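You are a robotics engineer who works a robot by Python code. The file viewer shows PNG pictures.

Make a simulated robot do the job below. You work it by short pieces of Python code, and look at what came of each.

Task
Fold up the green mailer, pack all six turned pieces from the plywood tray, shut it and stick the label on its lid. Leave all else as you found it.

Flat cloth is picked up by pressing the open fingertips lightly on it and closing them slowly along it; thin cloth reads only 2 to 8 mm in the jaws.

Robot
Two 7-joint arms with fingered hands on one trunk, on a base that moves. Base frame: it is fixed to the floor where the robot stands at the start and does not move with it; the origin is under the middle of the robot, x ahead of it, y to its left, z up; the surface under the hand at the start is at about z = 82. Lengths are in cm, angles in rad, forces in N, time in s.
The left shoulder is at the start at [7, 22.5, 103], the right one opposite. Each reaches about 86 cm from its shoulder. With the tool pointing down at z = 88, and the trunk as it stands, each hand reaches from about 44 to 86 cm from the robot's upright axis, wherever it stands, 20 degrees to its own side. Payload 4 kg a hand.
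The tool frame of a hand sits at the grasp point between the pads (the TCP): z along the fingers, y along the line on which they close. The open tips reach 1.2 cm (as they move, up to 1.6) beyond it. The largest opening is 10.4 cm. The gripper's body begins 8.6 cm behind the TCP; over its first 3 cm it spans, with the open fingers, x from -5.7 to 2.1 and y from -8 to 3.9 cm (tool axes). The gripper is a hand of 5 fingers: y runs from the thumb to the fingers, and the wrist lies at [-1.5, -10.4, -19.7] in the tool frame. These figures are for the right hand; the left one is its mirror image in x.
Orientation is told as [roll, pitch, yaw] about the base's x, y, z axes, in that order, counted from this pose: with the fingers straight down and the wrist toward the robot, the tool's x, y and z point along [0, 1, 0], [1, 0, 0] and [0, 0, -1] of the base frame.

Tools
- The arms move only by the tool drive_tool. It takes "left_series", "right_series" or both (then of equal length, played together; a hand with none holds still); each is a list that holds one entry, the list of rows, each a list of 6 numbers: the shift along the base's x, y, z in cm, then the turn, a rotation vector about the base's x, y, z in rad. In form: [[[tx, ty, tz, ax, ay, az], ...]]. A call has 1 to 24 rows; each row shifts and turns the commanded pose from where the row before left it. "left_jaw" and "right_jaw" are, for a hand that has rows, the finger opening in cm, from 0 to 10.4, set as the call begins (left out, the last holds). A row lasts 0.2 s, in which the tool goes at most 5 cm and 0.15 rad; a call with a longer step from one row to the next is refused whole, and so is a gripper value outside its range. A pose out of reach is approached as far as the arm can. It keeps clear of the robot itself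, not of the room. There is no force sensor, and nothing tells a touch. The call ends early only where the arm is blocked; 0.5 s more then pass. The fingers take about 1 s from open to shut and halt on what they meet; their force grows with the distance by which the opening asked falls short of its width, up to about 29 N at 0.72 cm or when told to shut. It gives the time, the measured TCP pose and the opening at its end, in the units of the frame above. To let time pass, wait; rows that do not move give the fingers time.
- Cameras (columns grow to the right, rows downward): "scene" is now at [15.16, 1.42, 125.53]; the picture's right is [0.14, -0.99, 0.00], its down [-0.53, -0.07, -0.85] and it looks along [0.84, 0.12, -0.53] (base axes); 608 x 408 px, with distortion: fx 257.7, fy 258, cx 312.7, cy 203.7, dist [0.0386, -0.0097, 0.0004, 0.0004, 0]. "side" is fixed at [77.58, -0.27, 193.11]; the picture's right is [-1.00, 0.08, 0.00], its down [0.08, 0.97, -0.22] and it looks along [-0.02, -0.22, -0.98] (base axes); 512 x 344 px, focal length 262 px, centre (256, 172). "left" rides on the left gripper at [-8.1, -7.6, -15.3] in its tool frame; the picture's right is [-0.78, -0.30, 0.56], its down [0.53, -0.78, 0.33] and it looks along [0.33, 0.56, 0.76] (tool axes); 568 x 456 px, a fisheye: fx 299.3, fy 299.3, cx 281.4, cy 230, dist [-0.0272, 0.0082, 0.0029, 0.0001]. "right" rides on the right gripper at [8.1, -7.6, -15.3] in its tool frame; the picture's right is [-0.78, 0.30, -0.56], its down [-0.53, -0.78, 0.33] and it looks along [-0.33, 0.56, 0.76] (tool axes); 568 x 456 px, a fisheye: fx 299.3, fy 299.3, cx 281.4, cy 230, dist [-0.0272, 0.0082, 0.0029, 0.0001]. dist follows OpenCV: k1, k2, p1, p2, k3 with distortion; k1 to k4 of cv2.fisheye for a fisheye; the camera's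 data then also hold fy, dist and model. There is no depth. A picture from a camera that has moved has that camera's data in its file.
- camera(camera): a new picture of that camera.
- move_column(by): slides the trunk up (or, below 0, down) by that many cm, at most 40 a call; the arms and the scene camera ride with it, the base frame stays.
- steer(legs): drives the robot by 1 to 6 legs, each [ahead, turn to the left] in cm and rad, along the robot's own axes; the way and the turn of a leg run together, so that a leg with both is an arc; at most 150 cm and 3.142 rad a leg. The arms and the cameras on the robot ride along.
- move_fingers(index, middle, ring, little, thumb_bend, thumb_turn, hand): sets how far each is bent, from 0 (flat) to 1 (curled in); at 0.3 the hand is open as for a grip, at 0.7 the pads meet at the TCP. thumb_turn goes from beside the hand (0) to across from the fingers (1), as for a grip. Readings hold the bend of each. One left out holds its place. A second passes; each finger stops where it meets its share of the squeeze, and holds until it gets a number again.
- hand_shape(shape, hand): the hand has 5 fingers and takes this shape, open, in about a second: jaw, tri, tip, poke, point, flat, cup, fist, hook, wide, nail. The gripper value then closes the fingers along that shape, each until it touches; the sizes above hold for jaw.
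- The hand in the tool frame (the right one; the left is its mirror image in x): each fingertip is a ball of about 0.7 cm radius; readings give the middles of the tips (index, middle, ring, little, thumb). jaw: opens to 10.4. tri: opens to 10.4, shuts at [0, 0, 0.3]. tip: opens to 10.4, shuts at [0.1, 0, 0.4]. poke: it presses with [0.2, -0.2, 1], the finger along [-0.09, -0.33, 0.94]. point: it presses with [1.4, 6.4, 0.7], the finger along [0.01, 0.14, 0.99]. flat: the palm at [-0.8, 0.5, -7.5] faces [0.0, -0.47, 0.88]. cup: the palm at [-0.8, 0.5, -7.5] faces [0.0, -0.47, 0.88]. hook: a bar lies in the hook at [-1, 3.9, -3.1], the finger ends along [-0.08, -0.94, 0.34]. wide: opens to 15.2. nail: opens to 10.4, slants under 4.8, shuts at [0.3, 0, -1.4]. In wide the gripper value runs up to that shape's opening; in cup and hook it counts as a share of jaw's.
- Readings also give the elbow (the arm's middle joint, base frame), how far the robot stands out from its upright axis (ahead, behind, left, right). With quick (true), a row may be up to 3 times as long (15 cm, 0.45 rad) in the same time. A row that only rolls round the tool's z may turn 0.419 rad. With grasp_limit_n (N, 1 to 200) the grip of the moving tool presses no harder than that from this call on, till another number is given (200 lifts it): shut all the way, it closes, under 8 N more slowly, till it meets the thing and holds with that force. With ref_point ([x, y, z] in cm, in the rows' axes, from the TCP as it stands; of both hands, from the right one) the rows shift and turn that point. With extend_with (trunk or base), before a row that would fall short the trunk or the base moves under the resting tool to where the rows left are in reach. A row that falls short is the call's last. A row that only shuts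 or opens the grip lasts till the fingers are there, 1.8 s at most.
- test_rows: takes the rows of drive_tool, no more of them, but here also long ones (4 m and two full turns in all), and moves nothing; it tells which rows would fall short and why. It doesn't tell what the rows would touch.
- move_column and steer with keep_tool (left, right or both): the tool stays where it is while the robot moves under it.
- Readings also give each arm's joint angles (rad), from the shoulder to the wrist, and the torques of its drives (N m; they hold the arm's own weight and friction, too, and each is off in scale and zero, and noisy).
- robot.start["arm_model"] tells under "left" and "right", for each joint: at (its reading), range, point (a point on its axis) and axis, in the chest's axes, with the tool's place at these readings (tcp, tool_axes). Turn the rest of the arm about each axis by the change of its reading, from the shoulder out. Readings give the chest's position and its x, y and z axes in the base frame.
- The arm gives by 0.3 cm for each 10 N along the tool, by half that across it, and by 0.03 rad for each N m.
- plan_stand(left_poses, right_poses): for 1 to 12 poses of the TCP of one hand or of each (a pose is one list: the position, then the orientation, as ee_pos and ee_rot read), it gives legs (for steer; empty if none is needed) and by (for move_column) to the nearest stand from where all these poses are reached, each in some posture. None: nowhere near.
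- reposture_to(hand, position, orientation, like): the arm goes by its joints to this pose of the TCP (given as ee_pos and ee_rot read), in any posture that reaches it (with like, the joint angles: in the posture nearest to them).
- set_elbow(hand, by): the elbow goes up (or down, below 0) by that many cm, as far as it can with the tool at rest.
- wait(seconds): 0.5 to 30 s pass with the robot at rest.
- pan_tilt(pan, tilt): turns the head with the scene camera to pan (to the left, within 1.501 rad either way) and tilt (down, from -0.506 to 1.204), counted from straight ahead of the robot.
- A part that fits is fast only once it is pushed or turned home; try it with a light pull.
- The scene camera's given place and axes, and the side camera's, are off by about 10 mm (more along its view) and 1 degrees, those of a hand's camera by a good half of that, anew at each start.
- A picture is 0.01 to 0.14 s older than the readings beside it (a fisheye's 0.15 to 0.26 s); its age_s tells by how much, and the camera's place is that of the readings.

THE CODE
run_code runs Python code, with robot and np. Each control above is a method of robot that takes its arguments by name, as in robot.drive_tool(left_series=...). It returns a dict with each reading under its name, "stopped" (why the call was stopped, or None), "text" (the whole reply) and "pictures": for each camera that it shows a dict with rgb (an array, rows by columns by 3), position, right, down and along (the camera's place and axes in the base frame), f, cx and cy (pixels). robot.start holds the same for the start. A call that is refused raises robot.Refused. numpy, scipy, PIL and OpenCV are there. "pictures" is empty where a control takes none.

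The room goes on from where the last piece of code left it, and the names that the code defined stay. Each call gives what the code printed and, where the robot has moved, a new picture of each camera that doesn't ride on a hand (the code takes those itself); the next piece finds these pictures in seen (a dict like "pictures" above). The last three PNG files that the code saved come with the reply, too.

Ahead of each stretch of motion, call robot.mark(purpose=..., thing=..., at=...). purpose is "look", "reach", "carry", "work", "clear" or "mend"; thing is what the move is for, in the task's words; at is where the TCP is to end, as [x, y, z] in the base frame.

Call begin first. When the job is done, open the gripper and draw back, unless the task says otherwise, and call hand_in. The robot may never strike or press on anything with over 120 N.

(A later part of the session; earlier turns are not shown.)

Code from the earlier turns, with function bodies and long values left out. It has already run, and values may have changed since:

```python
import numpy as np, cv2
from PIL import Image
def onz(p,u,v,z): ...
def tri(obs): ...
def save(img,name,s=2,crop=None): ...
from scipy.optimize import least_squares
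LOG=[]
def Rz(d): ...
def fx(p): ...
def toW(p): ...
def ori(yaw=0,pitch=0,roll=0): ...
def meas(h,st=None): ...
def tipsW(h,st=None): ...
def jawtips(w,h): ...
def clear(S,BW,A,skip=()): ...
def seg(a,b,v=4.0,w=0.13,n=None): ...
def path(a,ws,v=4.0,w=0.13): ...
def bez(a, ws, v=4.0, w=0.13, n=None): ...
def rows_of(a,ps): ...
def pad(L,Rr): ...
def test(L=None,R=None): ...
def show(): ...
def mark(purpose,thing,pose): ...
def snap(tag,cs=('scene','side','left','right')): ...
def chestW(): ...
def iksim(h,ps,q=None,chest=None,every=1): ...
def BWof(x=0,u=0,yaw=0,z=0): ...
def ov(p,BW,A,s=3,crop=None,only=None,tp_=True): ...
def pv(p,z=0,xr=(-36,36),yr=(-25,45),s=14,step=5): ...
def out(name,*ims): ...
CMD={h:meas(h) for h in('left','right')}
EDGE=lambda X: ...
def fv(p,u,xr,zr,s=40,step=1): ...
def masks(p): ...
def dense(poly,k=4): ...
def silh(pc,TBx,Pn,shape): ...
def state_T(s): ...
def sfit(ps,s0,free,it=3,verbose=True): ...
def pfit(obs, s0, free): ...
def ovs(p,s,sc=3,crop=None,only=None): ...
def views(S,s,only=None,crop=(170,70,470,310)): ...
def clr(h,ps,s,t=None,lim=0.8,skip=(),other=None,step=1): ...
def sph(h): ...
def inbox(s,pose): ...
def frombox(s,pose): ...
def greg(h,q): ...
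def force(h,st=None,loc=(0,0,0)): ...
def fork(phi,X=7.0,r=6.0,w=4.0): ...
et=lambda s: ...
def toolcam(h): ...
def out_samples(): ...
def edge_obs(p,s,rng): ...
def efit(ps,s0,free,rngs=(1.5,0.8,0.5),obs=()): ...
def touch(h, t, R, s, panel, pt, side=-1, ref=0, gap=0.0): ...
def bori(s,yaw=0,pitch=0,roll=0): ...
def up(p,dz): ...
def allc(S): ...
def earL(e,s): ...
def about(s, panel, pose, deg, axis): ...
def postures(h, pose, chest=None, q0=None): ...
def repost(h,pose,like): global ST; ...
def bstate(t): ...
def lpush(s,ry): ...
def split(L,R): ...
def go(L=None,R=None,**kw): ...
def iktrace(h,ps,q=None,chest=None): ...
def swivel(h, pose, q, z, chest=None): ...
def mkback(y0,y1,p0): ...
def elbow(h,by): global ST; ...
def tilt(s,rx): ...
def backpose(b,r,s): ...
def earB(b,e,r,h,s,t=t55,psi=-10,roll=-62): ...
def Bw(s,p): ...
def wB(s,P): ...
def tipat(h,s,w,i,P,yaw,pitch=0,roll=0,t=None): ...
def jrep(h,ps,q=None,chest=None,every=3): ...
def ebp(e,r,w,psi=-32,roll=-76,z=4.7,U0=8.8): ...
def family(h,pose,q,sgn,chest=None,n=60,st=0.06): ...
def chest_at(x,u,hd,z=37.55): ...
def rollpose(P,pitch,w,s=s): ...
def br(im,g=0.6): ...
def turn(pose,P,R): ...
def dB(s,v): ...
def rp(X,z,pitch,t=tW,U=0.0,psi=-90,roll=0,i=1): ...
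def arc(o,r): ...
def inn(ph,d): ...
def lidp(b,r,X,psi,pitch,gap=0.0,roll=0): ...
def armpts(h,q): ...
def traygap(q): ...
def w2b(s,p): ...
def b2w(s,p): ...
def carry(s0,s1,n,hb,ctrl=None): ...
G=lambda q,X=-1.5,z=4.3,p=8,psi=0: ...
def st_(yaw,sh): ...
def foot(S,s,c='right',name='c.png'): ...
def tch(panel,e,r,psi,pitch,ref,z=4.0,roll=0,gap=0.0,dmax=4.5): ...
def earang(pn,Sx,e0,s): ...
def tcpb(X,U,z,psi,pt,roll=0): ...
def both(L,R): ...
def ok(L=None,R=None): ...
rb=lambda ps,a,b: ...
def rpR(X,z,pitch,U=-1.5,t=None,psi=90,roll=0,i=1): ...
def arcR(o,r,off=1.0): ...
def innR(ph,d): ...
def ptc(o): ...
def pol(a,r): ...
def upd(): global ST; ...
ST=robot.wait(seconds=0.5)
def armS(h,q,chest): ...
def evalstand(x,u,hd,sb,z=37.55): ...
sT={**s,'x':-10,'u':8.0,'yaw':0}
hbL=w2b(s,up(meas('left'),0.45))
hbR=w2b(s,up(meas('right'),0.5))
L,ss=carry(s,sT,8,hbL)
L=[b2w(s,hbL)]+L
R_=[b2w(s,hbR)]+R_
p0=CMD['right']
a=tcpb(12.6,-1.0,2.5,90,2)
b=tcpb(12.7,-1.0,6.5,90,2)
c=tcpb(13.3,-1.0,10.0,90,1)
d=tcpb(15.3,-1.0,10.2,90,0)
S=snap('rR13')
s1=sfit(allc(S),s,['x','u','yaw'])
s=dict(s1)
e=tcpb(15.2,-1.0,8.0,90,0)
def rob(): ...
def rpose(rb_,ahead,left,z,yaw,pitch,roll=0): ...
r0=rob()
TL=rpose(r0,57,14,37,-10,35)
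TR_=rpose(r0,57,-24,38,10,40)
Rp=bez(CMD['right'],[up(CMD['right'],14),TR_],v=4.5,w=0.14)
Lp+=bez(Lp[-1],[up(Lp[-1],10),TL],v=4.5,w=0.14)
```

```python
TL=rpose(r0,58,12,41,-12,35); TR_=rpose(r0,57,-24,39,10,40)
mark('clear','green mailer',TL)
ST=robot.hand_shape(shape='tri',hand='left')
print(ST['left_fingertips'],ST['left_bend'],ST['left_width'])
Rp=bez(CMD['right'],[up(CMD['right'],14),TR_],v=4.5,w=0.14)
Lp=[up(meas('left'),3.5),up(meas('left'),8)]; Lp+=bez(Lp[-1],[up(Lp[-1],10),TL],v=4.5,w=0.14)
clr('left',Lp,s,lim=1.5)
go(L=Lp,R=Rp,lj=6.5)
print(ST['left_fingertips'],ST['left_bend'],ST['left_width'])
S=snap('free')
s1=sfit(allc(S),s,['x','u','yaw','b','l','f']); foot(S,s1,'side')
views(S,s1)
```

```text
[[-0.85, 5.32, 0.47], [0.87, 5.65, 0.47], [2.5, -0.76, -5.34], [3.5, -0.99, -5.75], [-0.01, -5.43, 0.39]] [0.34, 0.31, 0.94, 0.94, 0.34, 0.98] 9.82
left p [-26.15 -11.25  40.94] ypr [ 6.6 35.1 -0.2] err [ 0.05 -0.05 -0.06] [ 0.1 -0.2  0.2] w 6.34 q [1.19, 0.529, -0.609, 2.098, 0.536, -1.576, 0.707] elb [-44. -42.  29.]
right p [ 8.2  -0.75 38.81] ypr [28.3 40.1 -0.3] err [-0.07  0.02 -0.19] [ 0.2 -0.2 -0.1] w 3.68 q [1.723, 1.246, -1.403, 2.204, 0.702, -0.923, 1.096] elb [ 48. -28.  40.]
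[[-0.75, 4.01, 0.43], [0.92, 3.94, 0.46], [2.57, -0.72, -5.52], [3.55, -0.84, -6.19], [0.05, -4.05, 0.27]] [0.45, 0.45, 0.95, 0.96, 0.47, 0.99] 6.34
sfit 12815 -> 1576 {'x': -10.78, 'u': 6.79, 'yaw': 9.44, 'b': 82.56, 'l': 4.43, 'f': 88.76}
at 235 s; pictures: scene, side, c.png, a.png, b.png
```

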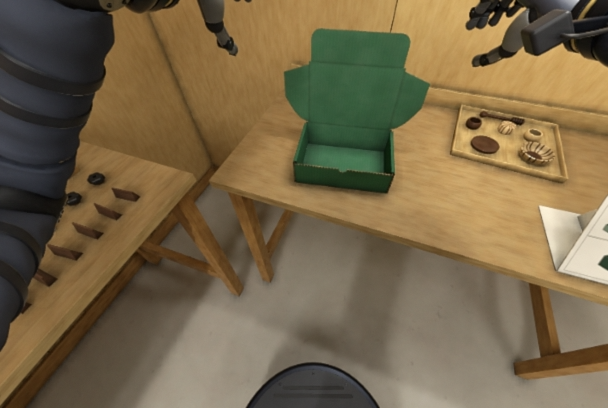

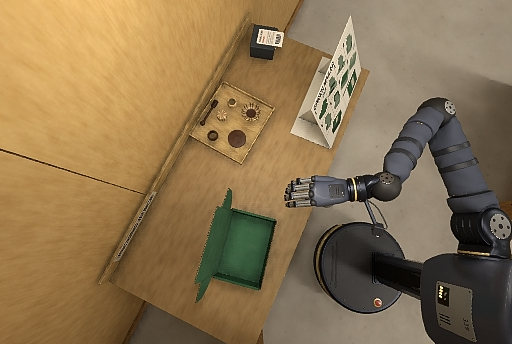

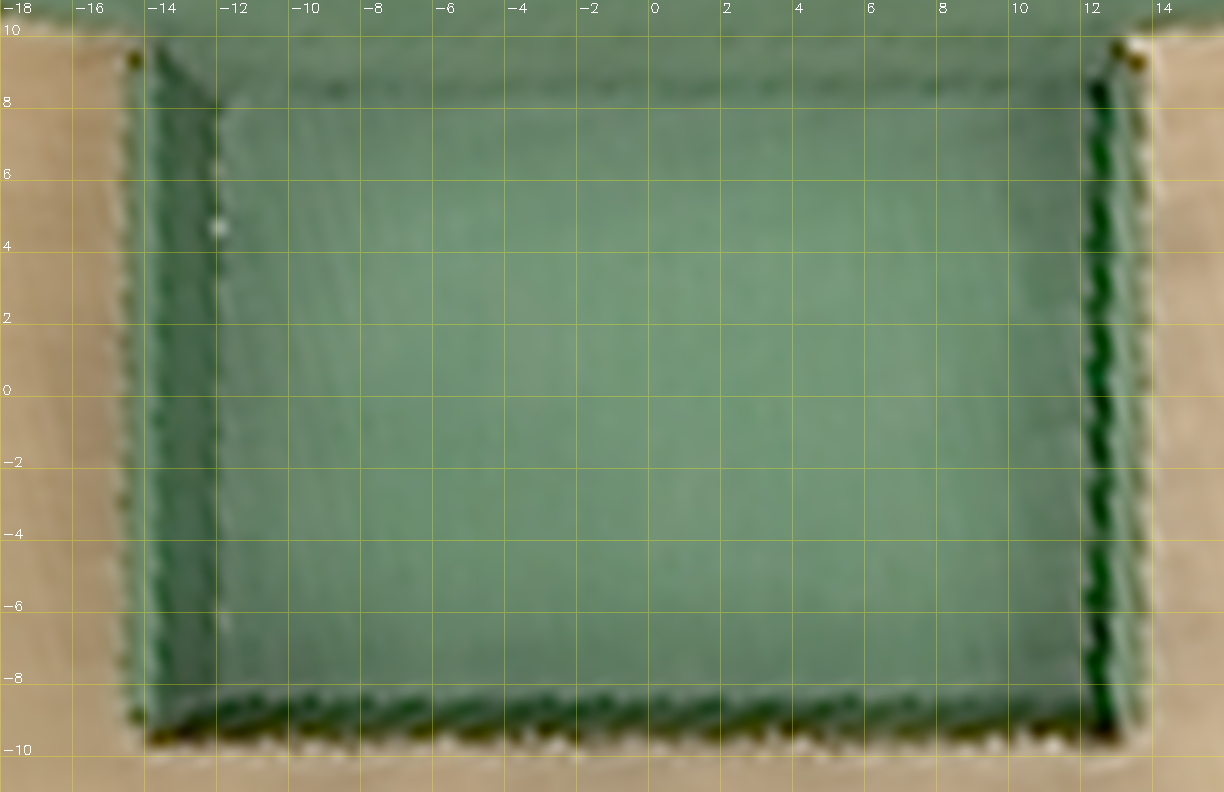

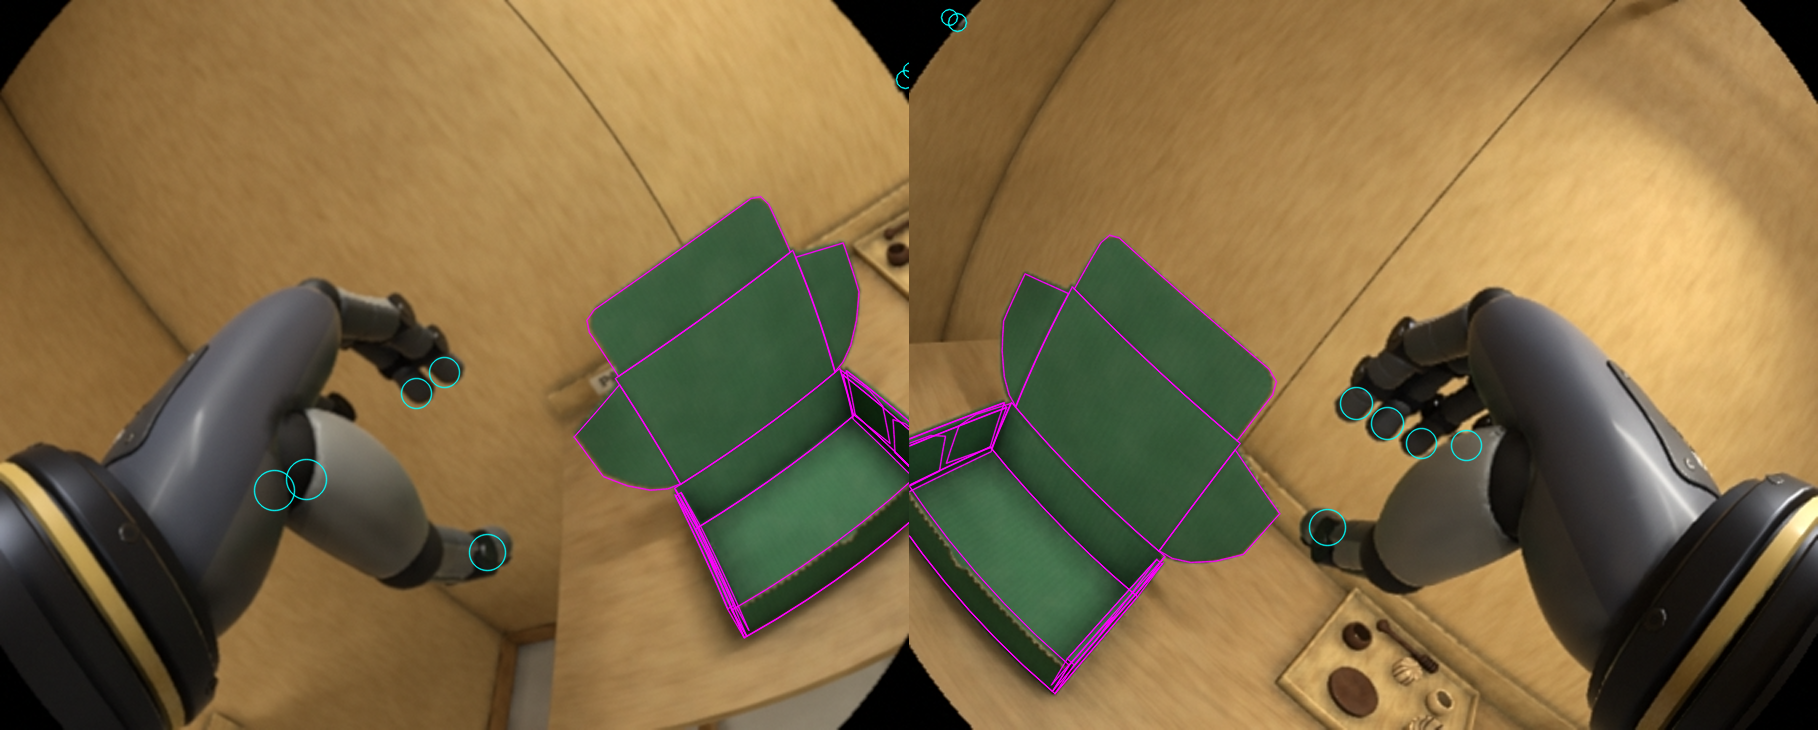

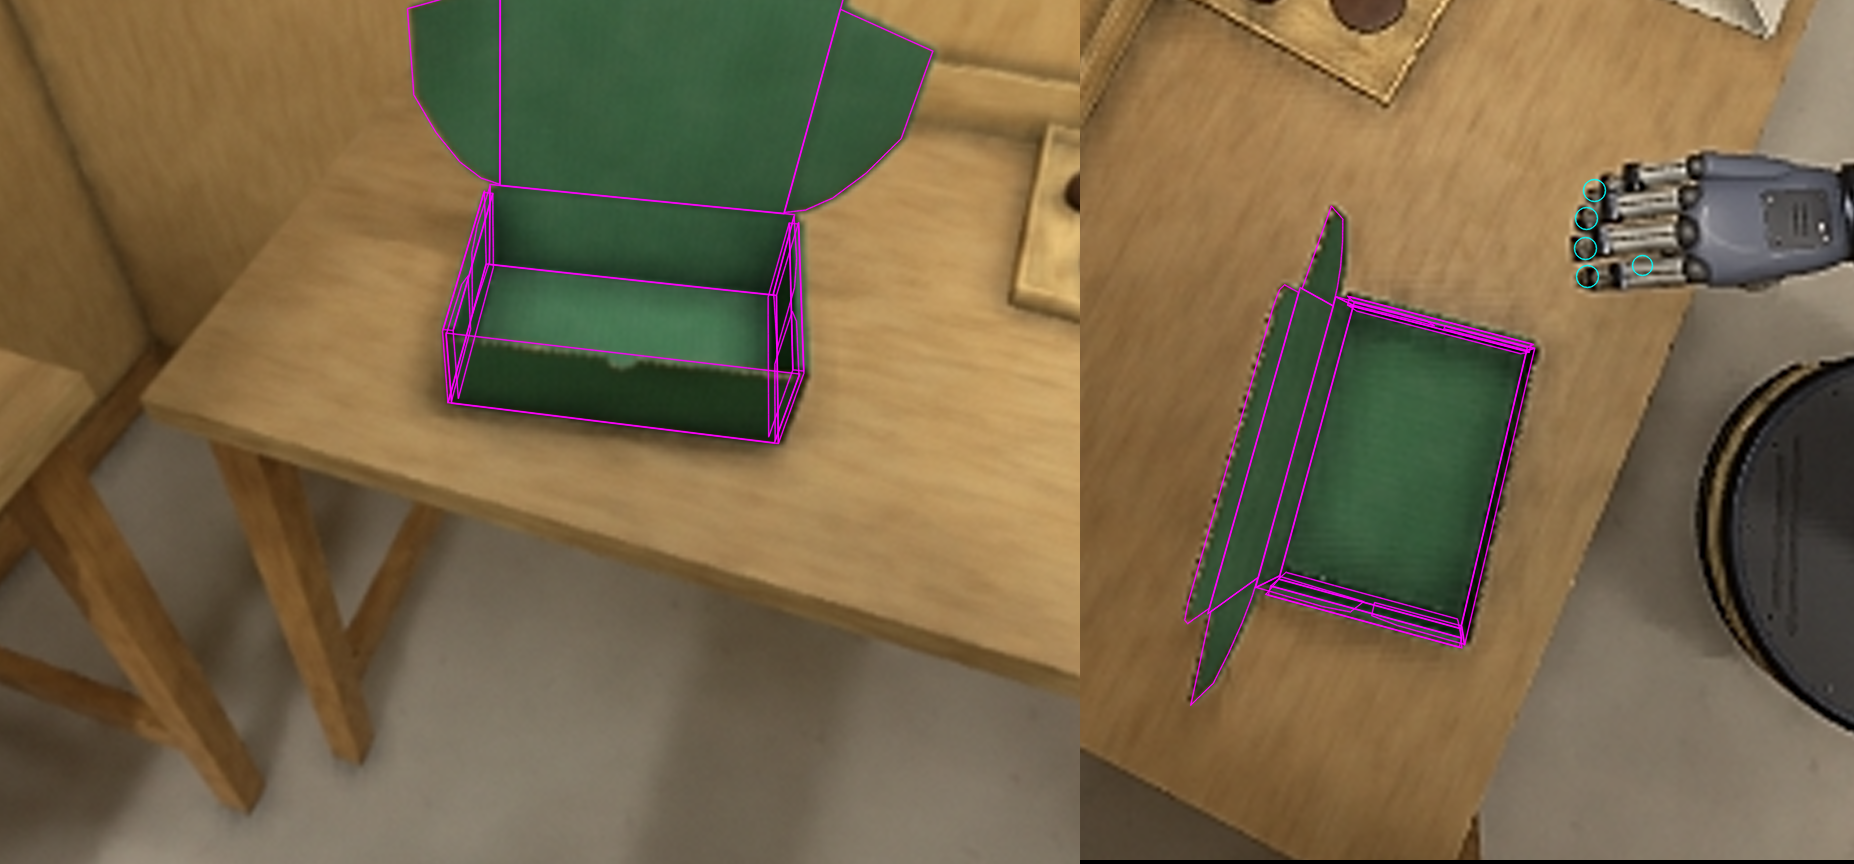

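```python
s=dict(s1); BS=dict(s)
def bodyS():
    ch=chestW(); A=[armS(h,ST[h+'_joint angles'],ch) for h in('left','right')]+[sph('left'),sph('right')]
    Sx=np.vstack(A); x,u,hd=rob(); Sx=Sx.copy(); Sx[:,:3]=(Sx[:,:3]-[x,u,0])@Rz(hd); return Sx
def drive_sim(legs,r=None,Sx=None,sbox=None,verbose=True):
    x,u,hd=r or rob(); Sx=bodyS() if Sx is None else Sx; sbox=sbox or s; worst={}
    for li,(a,t) in enumerate(legs):
        n=int(max(abs(a)/2,abs(t)/0.04))+1
        for k in range(n):
            hm=np.radians(hd)+t/n/2; x+=-np.sin(hm)*a/n; u+=np.cos(hm)*a/n; hd+=np.degrees(t/n)
            W=Sx.copy(); W[:,:3]=Sx[:,:3]@Rz(hd).T+[x,u,0]
            for kk,v in clear(W,state_T(sbox),sbox).items():
                kk=kk if kk in('card','table') else 'box'
                if kk not in worst or v[0]<worst[kk][0]: worst[kk]=(round(float(v[0]),1),v[1],li,round(float(hd)))
    if verbose: print(np.round(legs,2).tolist(),'->',round(x,1),round(u,1),round(hd,1),worst)
    return x,u,hd
def solve_legs(tgt,mk,v0):
    so=least_squares(lambda v:np.array(fwd(mk(v)))-tgt,v0); return mk(so.x)
def fwd(legs,r=None):
    x,u,hd=r or rob()
    for a,t in legs:
        h=np.radians(hd); c=a*np.sinc(t/2/np.pi); x+=-np.sin(h+t/2)*c; u+=np.cos(h+t/2)*c; hd+=np.degrees(t)
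    return x,u,hd
tgt=np.array([37,-35,0.])
for a1,a3 in((0,0),(0,15),(0,25),(-10,25),(10,20)):
    lg_=solve_legs(tgt,lambda v:[[a1,v[0]],[v[1],0],[a3,v[2]]],[-1.2,30,0.9]); drive_sim(lg_)
```

```text
[[0.0, -1.21], [43.3, 0.0], [0.0, 0.88]] -> 37.0 -35.0 -0.0 {'box': (8.6, 30, 2, -20), 'table': (23.5, 30, 2, 0), 'card': (1.4, 30, 1, -51)}
[[0.0, -1.37], [30.31, 0.0], [15.0, 1.05]] -> 37.0 -35.0 -0.0 {'box': (12.2, 30, 2, -18), 'table': (23.5, 30, 2, 0), 'card': (-2.6, 30, 1, -60)}
[[0.0, -1.52], [21.76, 0.0], [25.0, 1.2]] -> 37.0 -35.0 0.0 {'box': (13.5, 30, 2, -9), 'table': (23.5, 30, 2, 0), 'card': (3.5, 30, 2, -62)}
[[-10.0, -1.34], [29.27, 0.0], [25.0, 1.02]] -> 37.0 -35.0 0.0 {'box': (14.0, 30, 2, -7), 'table': (23.5, 30, 2, 0), 'card': (6.8, 30, 1, -59)}
[[10.0, -1.63], [18.57, 0.0], [20.0, 1.31]] -> 37.0 -35.0 -0.0 {'box': (12.4, 30, 2, -18), 'table': (23.5, 30, 2, 0), 'card': (-1.7, 30, 2, -61)}
at 235 s; pictures: none, as the robot has not moved
```

```python
p=LOG[1]; print(p['name'])
save(br(p['rgb'],0.7),'a.png',3); save(br(S['side']['rgb'],0.7),'b.png',3)
for z in(-82,0,40):
    print(z,[toW(onz(fx(S['side']),u,v,82.22+z)).round(0)[:2].tolist() for u,v in((500,205),(511,190),(511,0),(511,120),(511,340))])
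```

```text
side
-82 [[85.0, -152.0], [100.0, -157.0], [268.0, -121.0], [155.0, -145.0], [-0.0, -178.0]]
0 [[48.0, -84.0], [56.0, -87.0], [152.0, -66.0], [88.0, -80.0], [-1.0, -99.0]]
40 [[29.0, -51.0], [34.0, -53.0], [96.0, -40.0], [55.0, -49.0], [-2.0, -61.0]]
at 235 s; pictures: a.png, b.png
```

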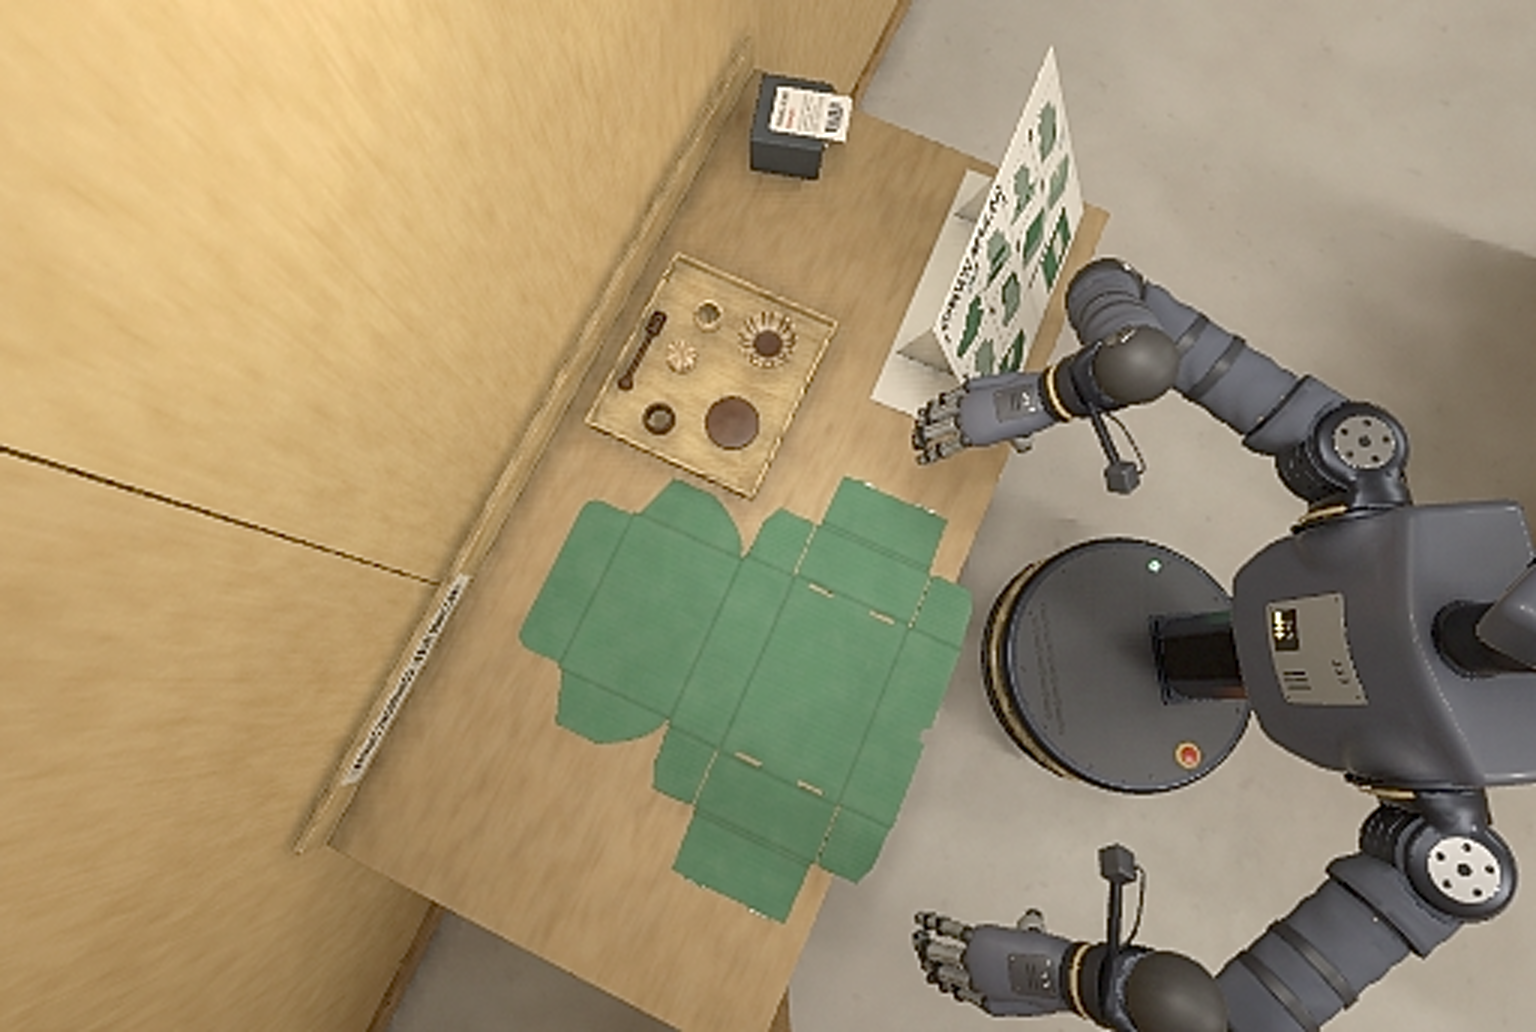

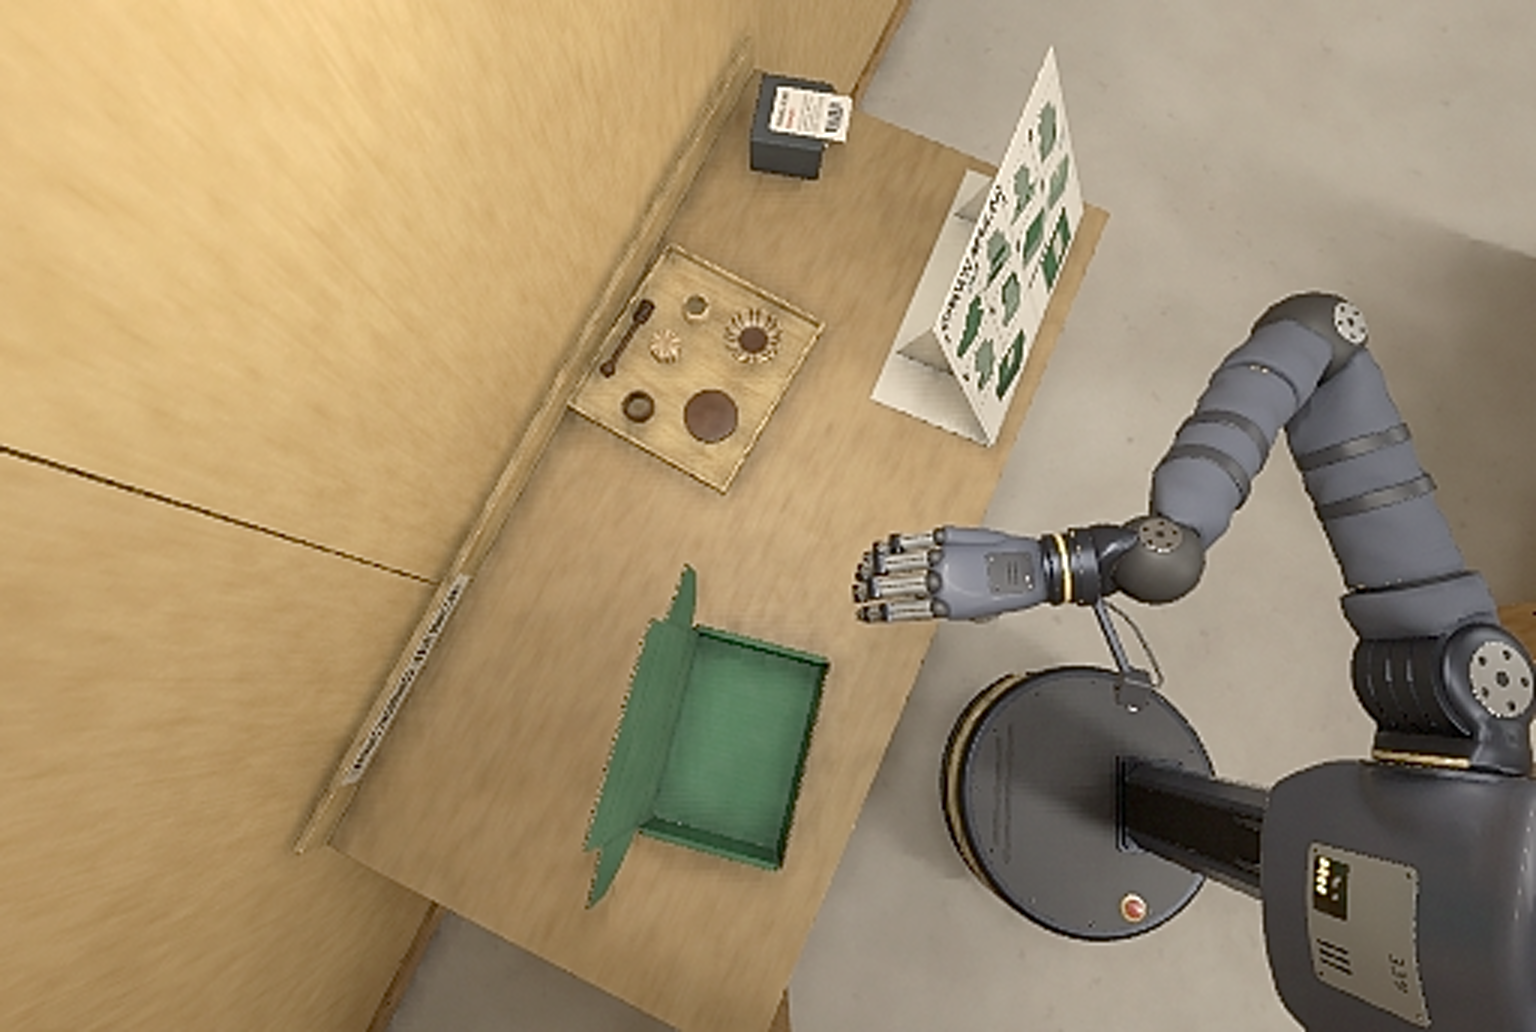

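```python
legs=solve_legs(tgt,lambda v:[[-10,v[0]],[v[1],0],[25,v[2]]],[-1.2,30,0.9])
legs=[[float(a),float(t)] for a,t in legs]
mark('reach','turned pieces on the plywood tray',rpose(tgt,58,12,41,-12,35))
ST=robot.steer(legs=legs); print(ST['stopped'],ST['text'][-400:])
for h in('left','right'): CMD[h]=meas(h)
print(rob()); show()
S=snap('stand2')
out('a.png',cv2.resize(S['left']['rgb'],None,fx=1.7,fy=1.7,interpolation=cv2.INTER_CUBIC),cv2.resize(S['right']['rgb'],None,fx=1.7,fy=1.7,interpolation=cv2.INTER_CUBIC))
xr=(14,56);yr=(14,52)
Image.fromarray(np.vstack([np.hstack([pv(S[c],0.3,xr,yr,16,5) for c in cc]) for cc in(('side','scene'),('left','right'))])).save('b.png')
```

```text
None , 1.094]
right_joint torques: [11.28, -3.3, 6.85, -1.21, -0.87, 0.66, 0.09]
right_elbow: [12.25, -71.91, 122.09]
trunk travel left (down, up): [-69.5, 24.5]
robot x, y, heading: [20.5, -15.91, -0.495]
stands out: [63.5, 27.0, 45.8, 60.1]
chest position: [20.62, -15.79, 120.01]
chest axes: [[0.8808, -0.4736, 0.0002], [0.4736, 0.8808, 0.0003], [-0.0003, -0.0002, 1.0]]
head pan, tilt: [-0.002, 0.899]
(np.float64(37.409779321707205), np.float64(-36.18134479398421), np.float64(-0.19167667884300366))
left p [25.48 22.41 40.95] ypr [-12.1  35.1  -0.1] err [0. 0. 0.] [0. 0. 0.] w 6.34 q [1.19, 0.529, -0.607, 2.1, 0.536, -1.578, 0.705] elb [-1. -1. 28.]
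right p [61.49 21.42 38.78] ypr [ 9.7 40.2 -0.2] err [0. 0. 0.] [0. 0. 0.] w 3.68 q [1.717, 1.244, -1.398, 2.203, 0.7, -0.922, 1.094] elb [ 91. -17.  40.]
at 243 s; pictures: scene, side, a.png, b.png
```

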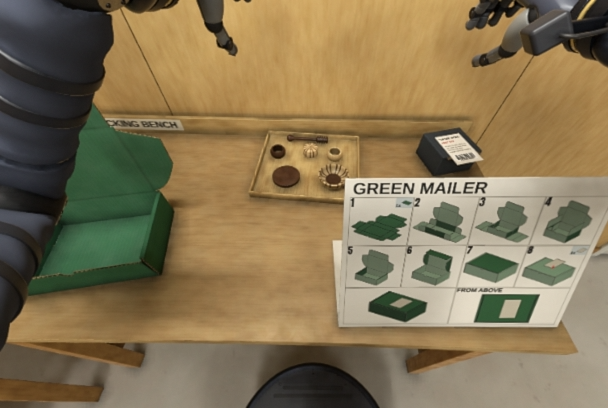

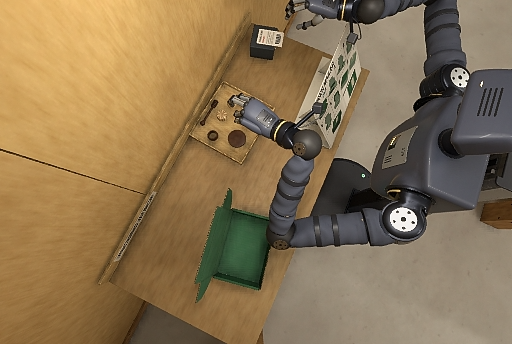

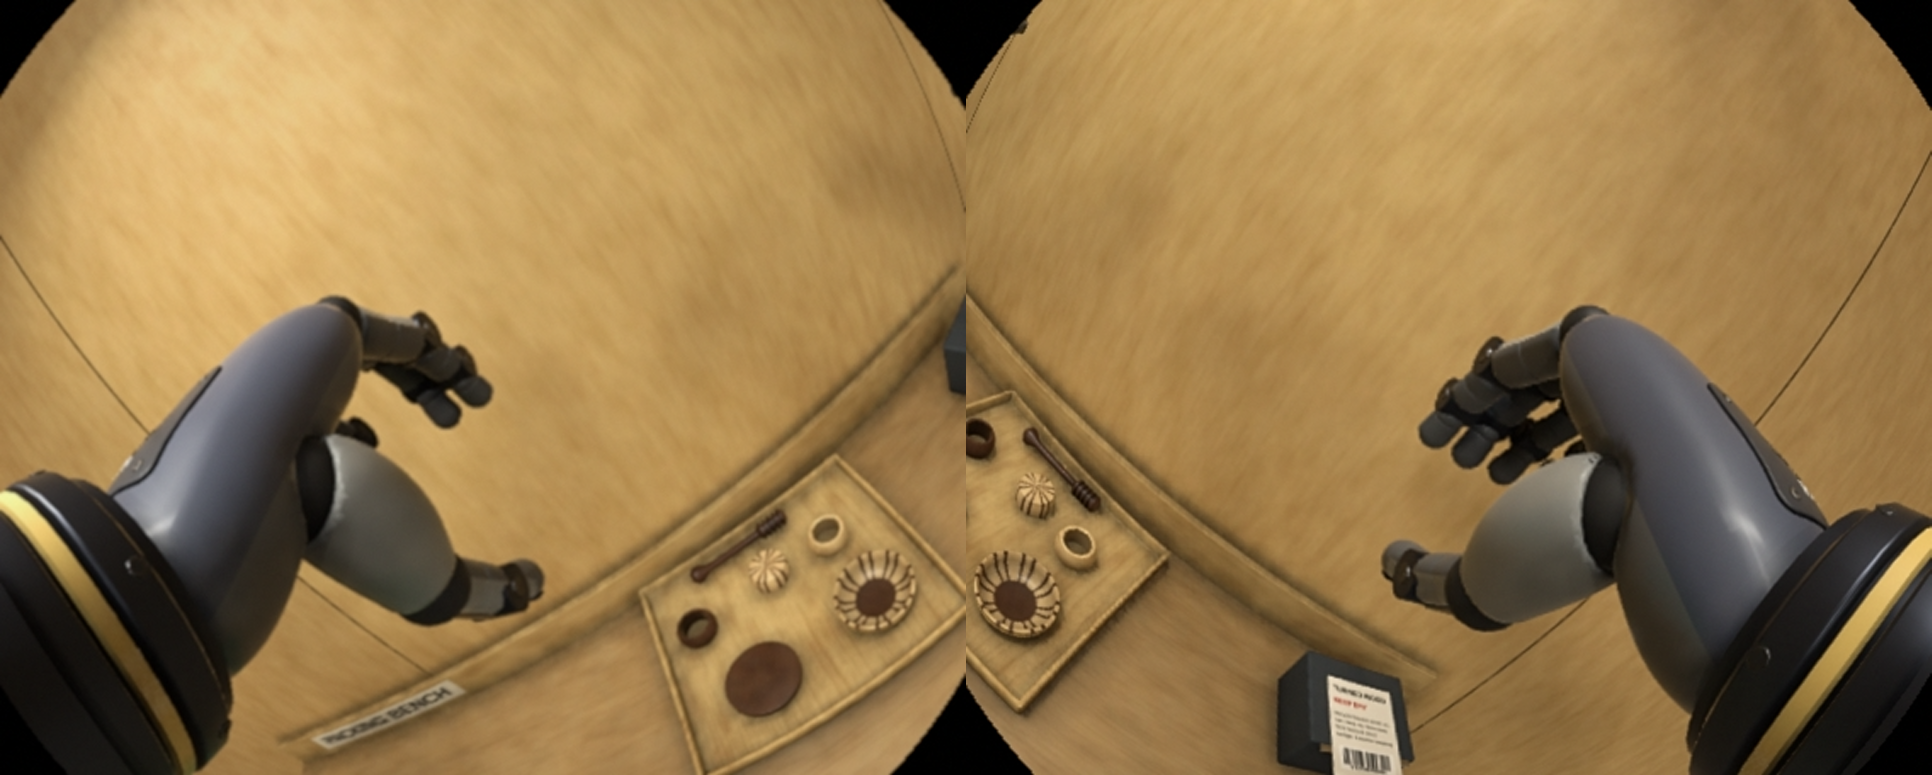

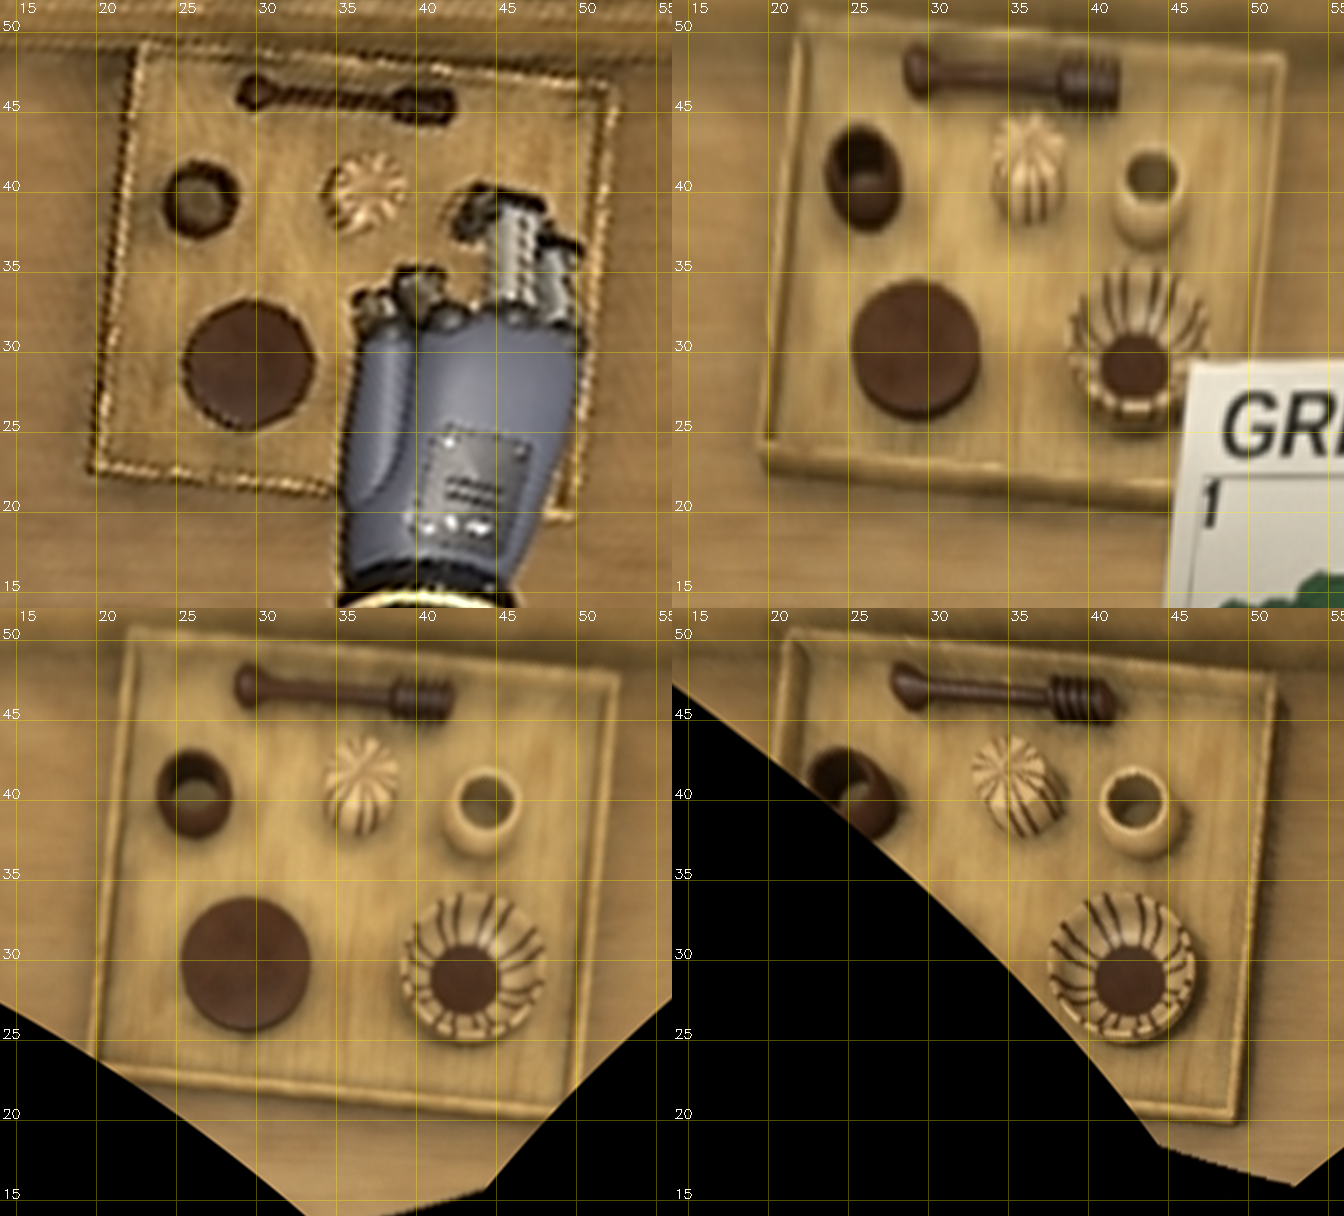

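```python
S2=S
save(S['scene'],'a.png',6,(330,170,608,335))
out('b.png',cv2.resize(np.ascontiguousarray(S['scene']['rgb'][115:185,405:495]),None,fx=10,fy=10,interpolation=cv2.INTER_CUBIC),cv2.resize(np.ascontiguousarray(S['right']['rgb'][370:456,170:280]),None,fx=8,fy=8,interpolation=cv2.INTER_CUBIC))
out('c.png',cv2.resize(np.ascontiguousarray(S['scene']['rgb'][120:205,240:370]),None,fx=7,fy=7,interpolation=cv2.INTER_CUBIC),cv2.resize(np.ascontiguousarray(S['left']['rgb'][260:456,370:568]),None,fx=4.5,fy=4.5,interpolation=cv2.INTER_CUBIC))
```

```text
at 243 s; pictures: a.png, b.png, c.png
```

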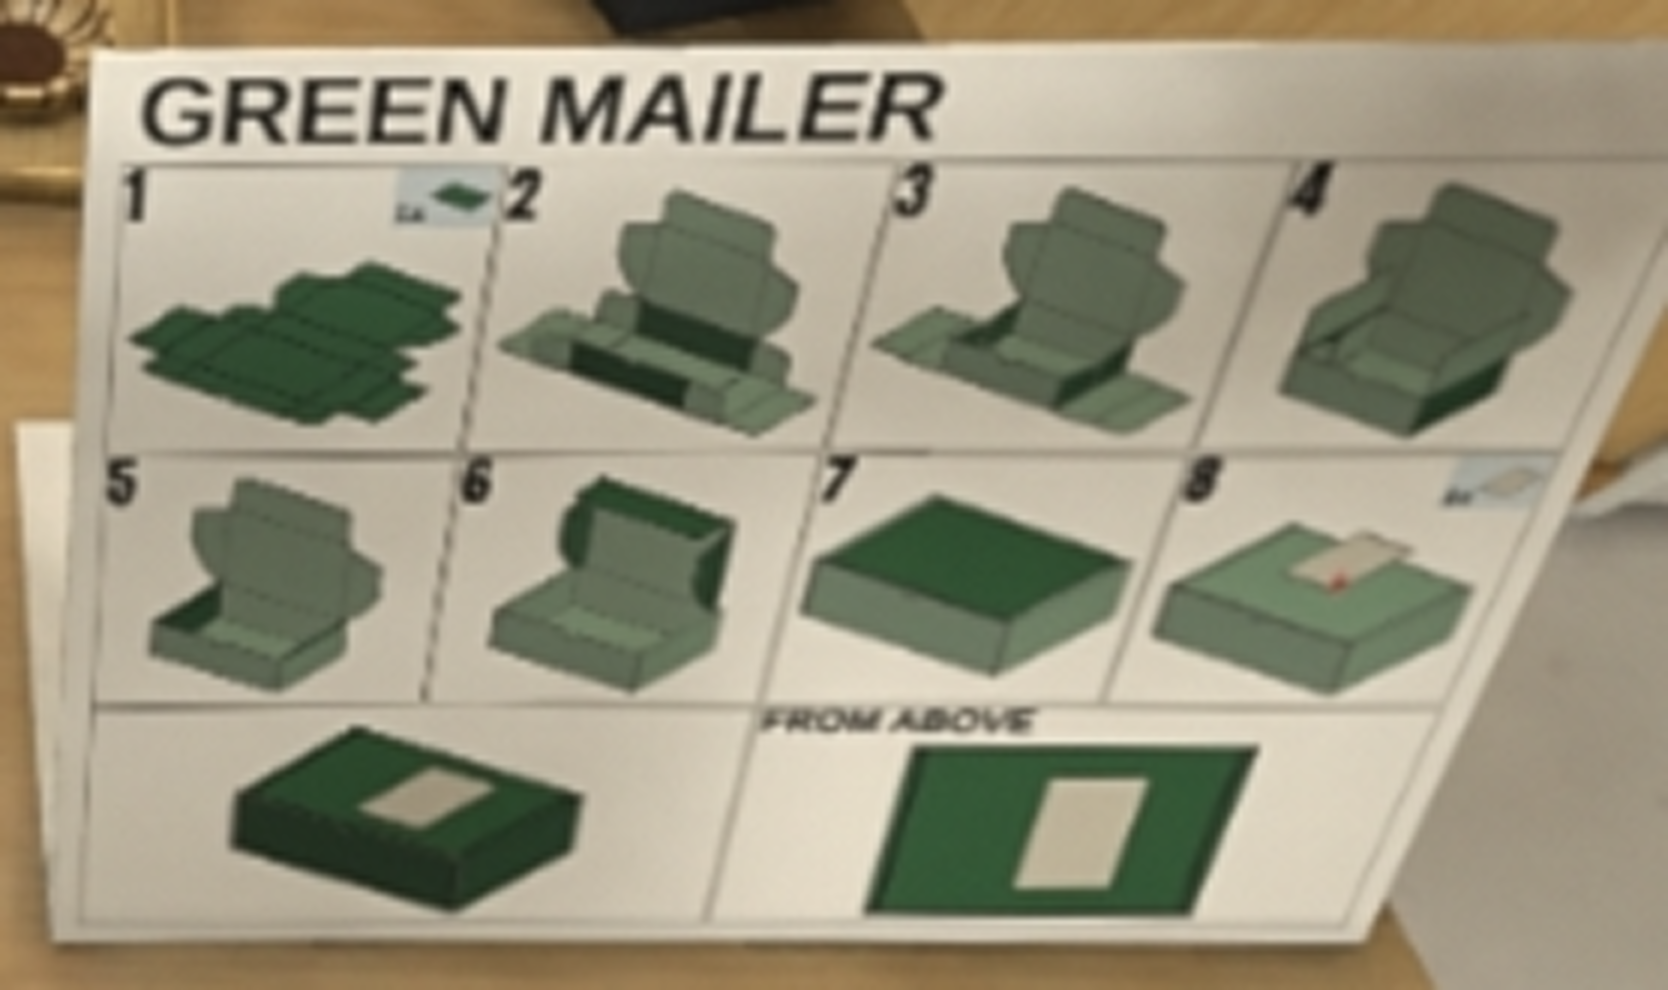

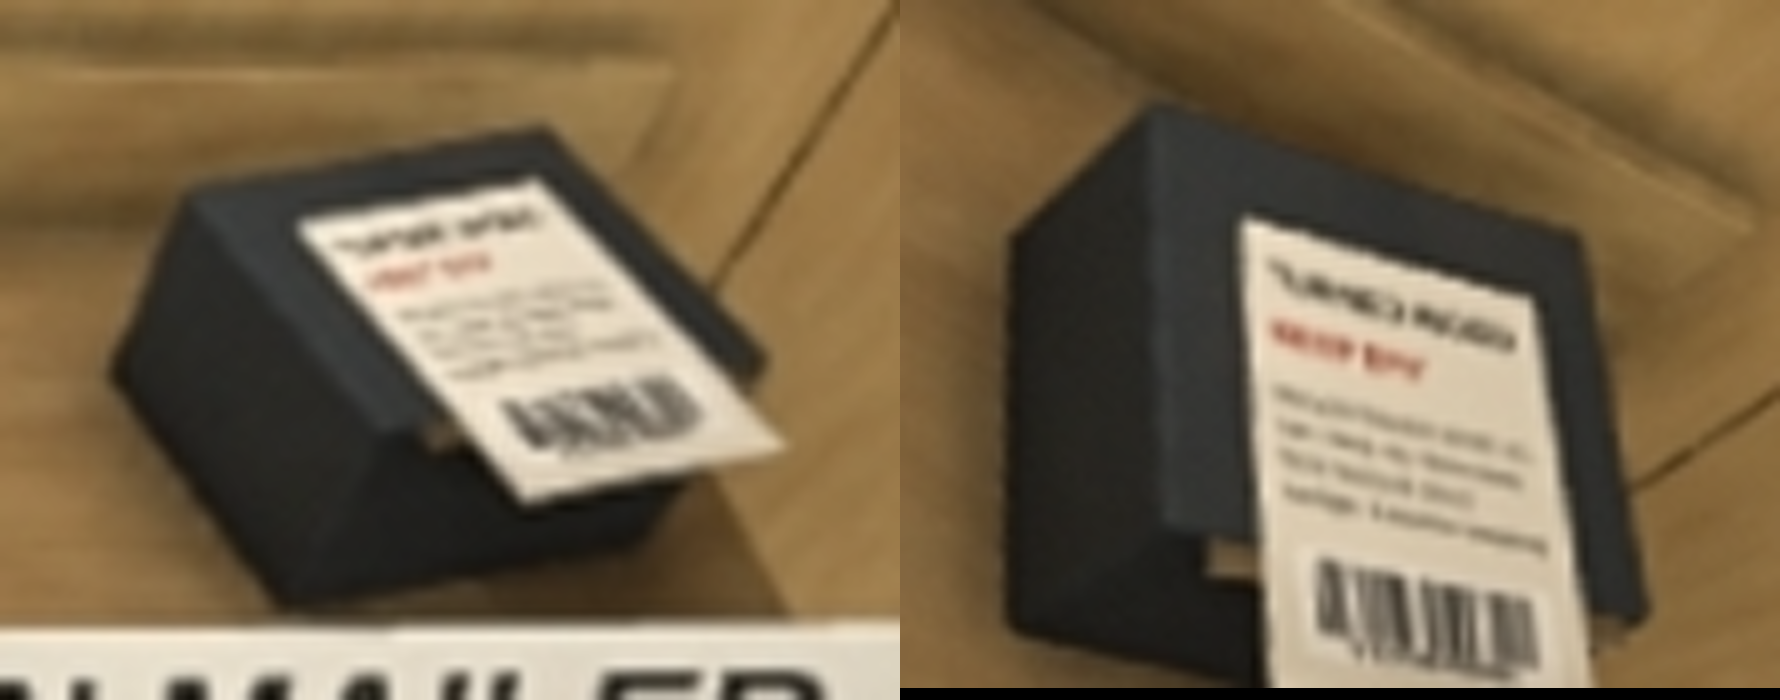

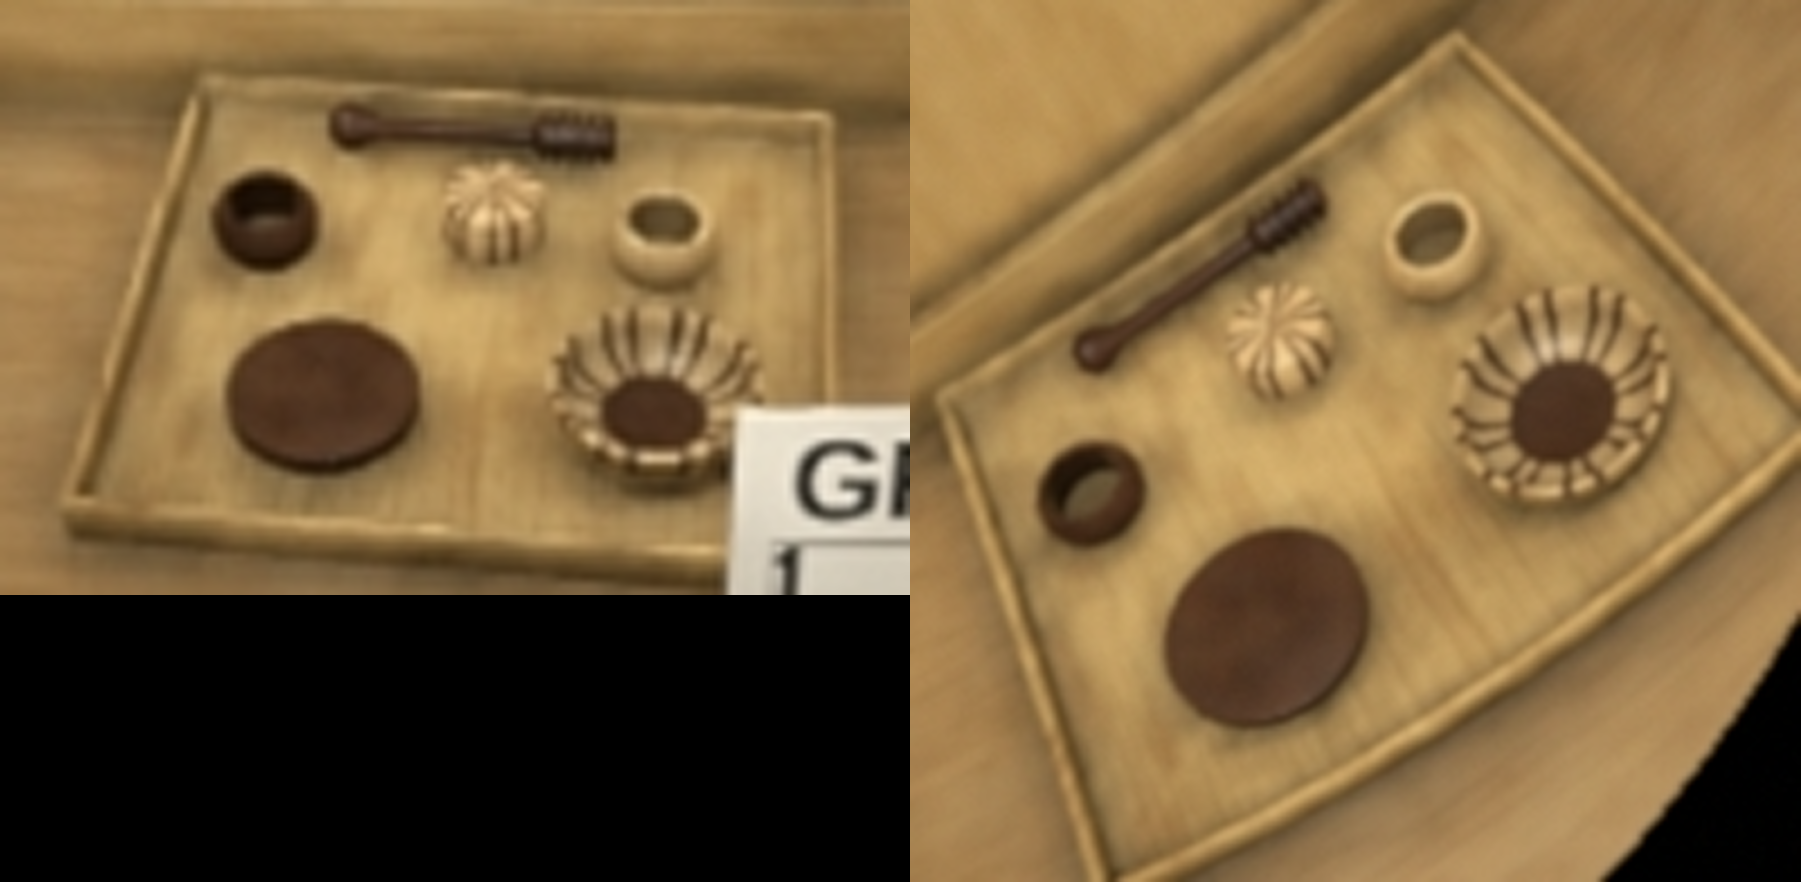

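```python
Sf={p['name']:p for p in LOG if p['tag']=='free'}
def T3(obs):
    X,r=tri([(fx(p),u,v) for p,u,v in obs]); return toW(X).round(2),np.round(r,2)
sc=lambda x,y:(S2['scene'],240+(x+.5)/7-.5,120+(y+.5)/7-.5)
lf=lambda x,y:(S2['left'],370+(x-910+.5)/4.5-.5,260+(y+.5)/4.5-.5)
print('BL',T3([sc(203,78),lf(940,402)])); print('BR',T3([sc(832,116),lf(1456,34)]))
print('disc top',T3([sc(323,388),lf(1266,624)])); print('bowl floor',T3([sc(653,410),lf(1563,410)]))
print('dring top',T3([sc(265,200),lf(1085,488)])); print('lring top',T3([sc(664,218),lf(1432,236)])); print('knob top',T3([sc(495,186),lf(1277,326)]))
print('dip knob',T3([sc(353,125),lf(1095,347)]),'head',T3([sc(575,138),lf(1286,217)]))
xr=(15,56);yr=(14,52)
out('a.png',pv(LOG[1],1.3,xr,yr,22,5),pv(Sf['side'],1.3,xr,yr,22,5))
out('b.png',pv(S2['scene'],1.3,xr,yr,22,5),pv(S2['left'],1.3,xr,yr,22,5))
```

```text
BL (array([22.51, 48.55,  2.15]), array([0.1, 0.1]))
BR (array([51.92, 46.45,  1.74]), array([0.04, 0.04]))
disc top (array([29.41, 29.09,  1.7 ]), array([0.02, 0.02]))
bowl floor (array([42.82, 28.33,  1.28]), array([0.01, 0.01]))
dring top (array([26.36, 38.61,  3.33]), array([0.07, 0.07]))
lring top (array([43.58, 37.83,  3.09]), array([0.04, 0.04]))
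knob top (array([36.31, 39.06,  3.79]), array([0.04, 0.04]))
dip knob (array([29.68, 46.6 ,  1.07]), array([0.02, 0.02])) head (array([40.03, 45.32,  1.4 ]), array([0.03, 0.03]))
at 243 s; pictures: a.png, b.png
```

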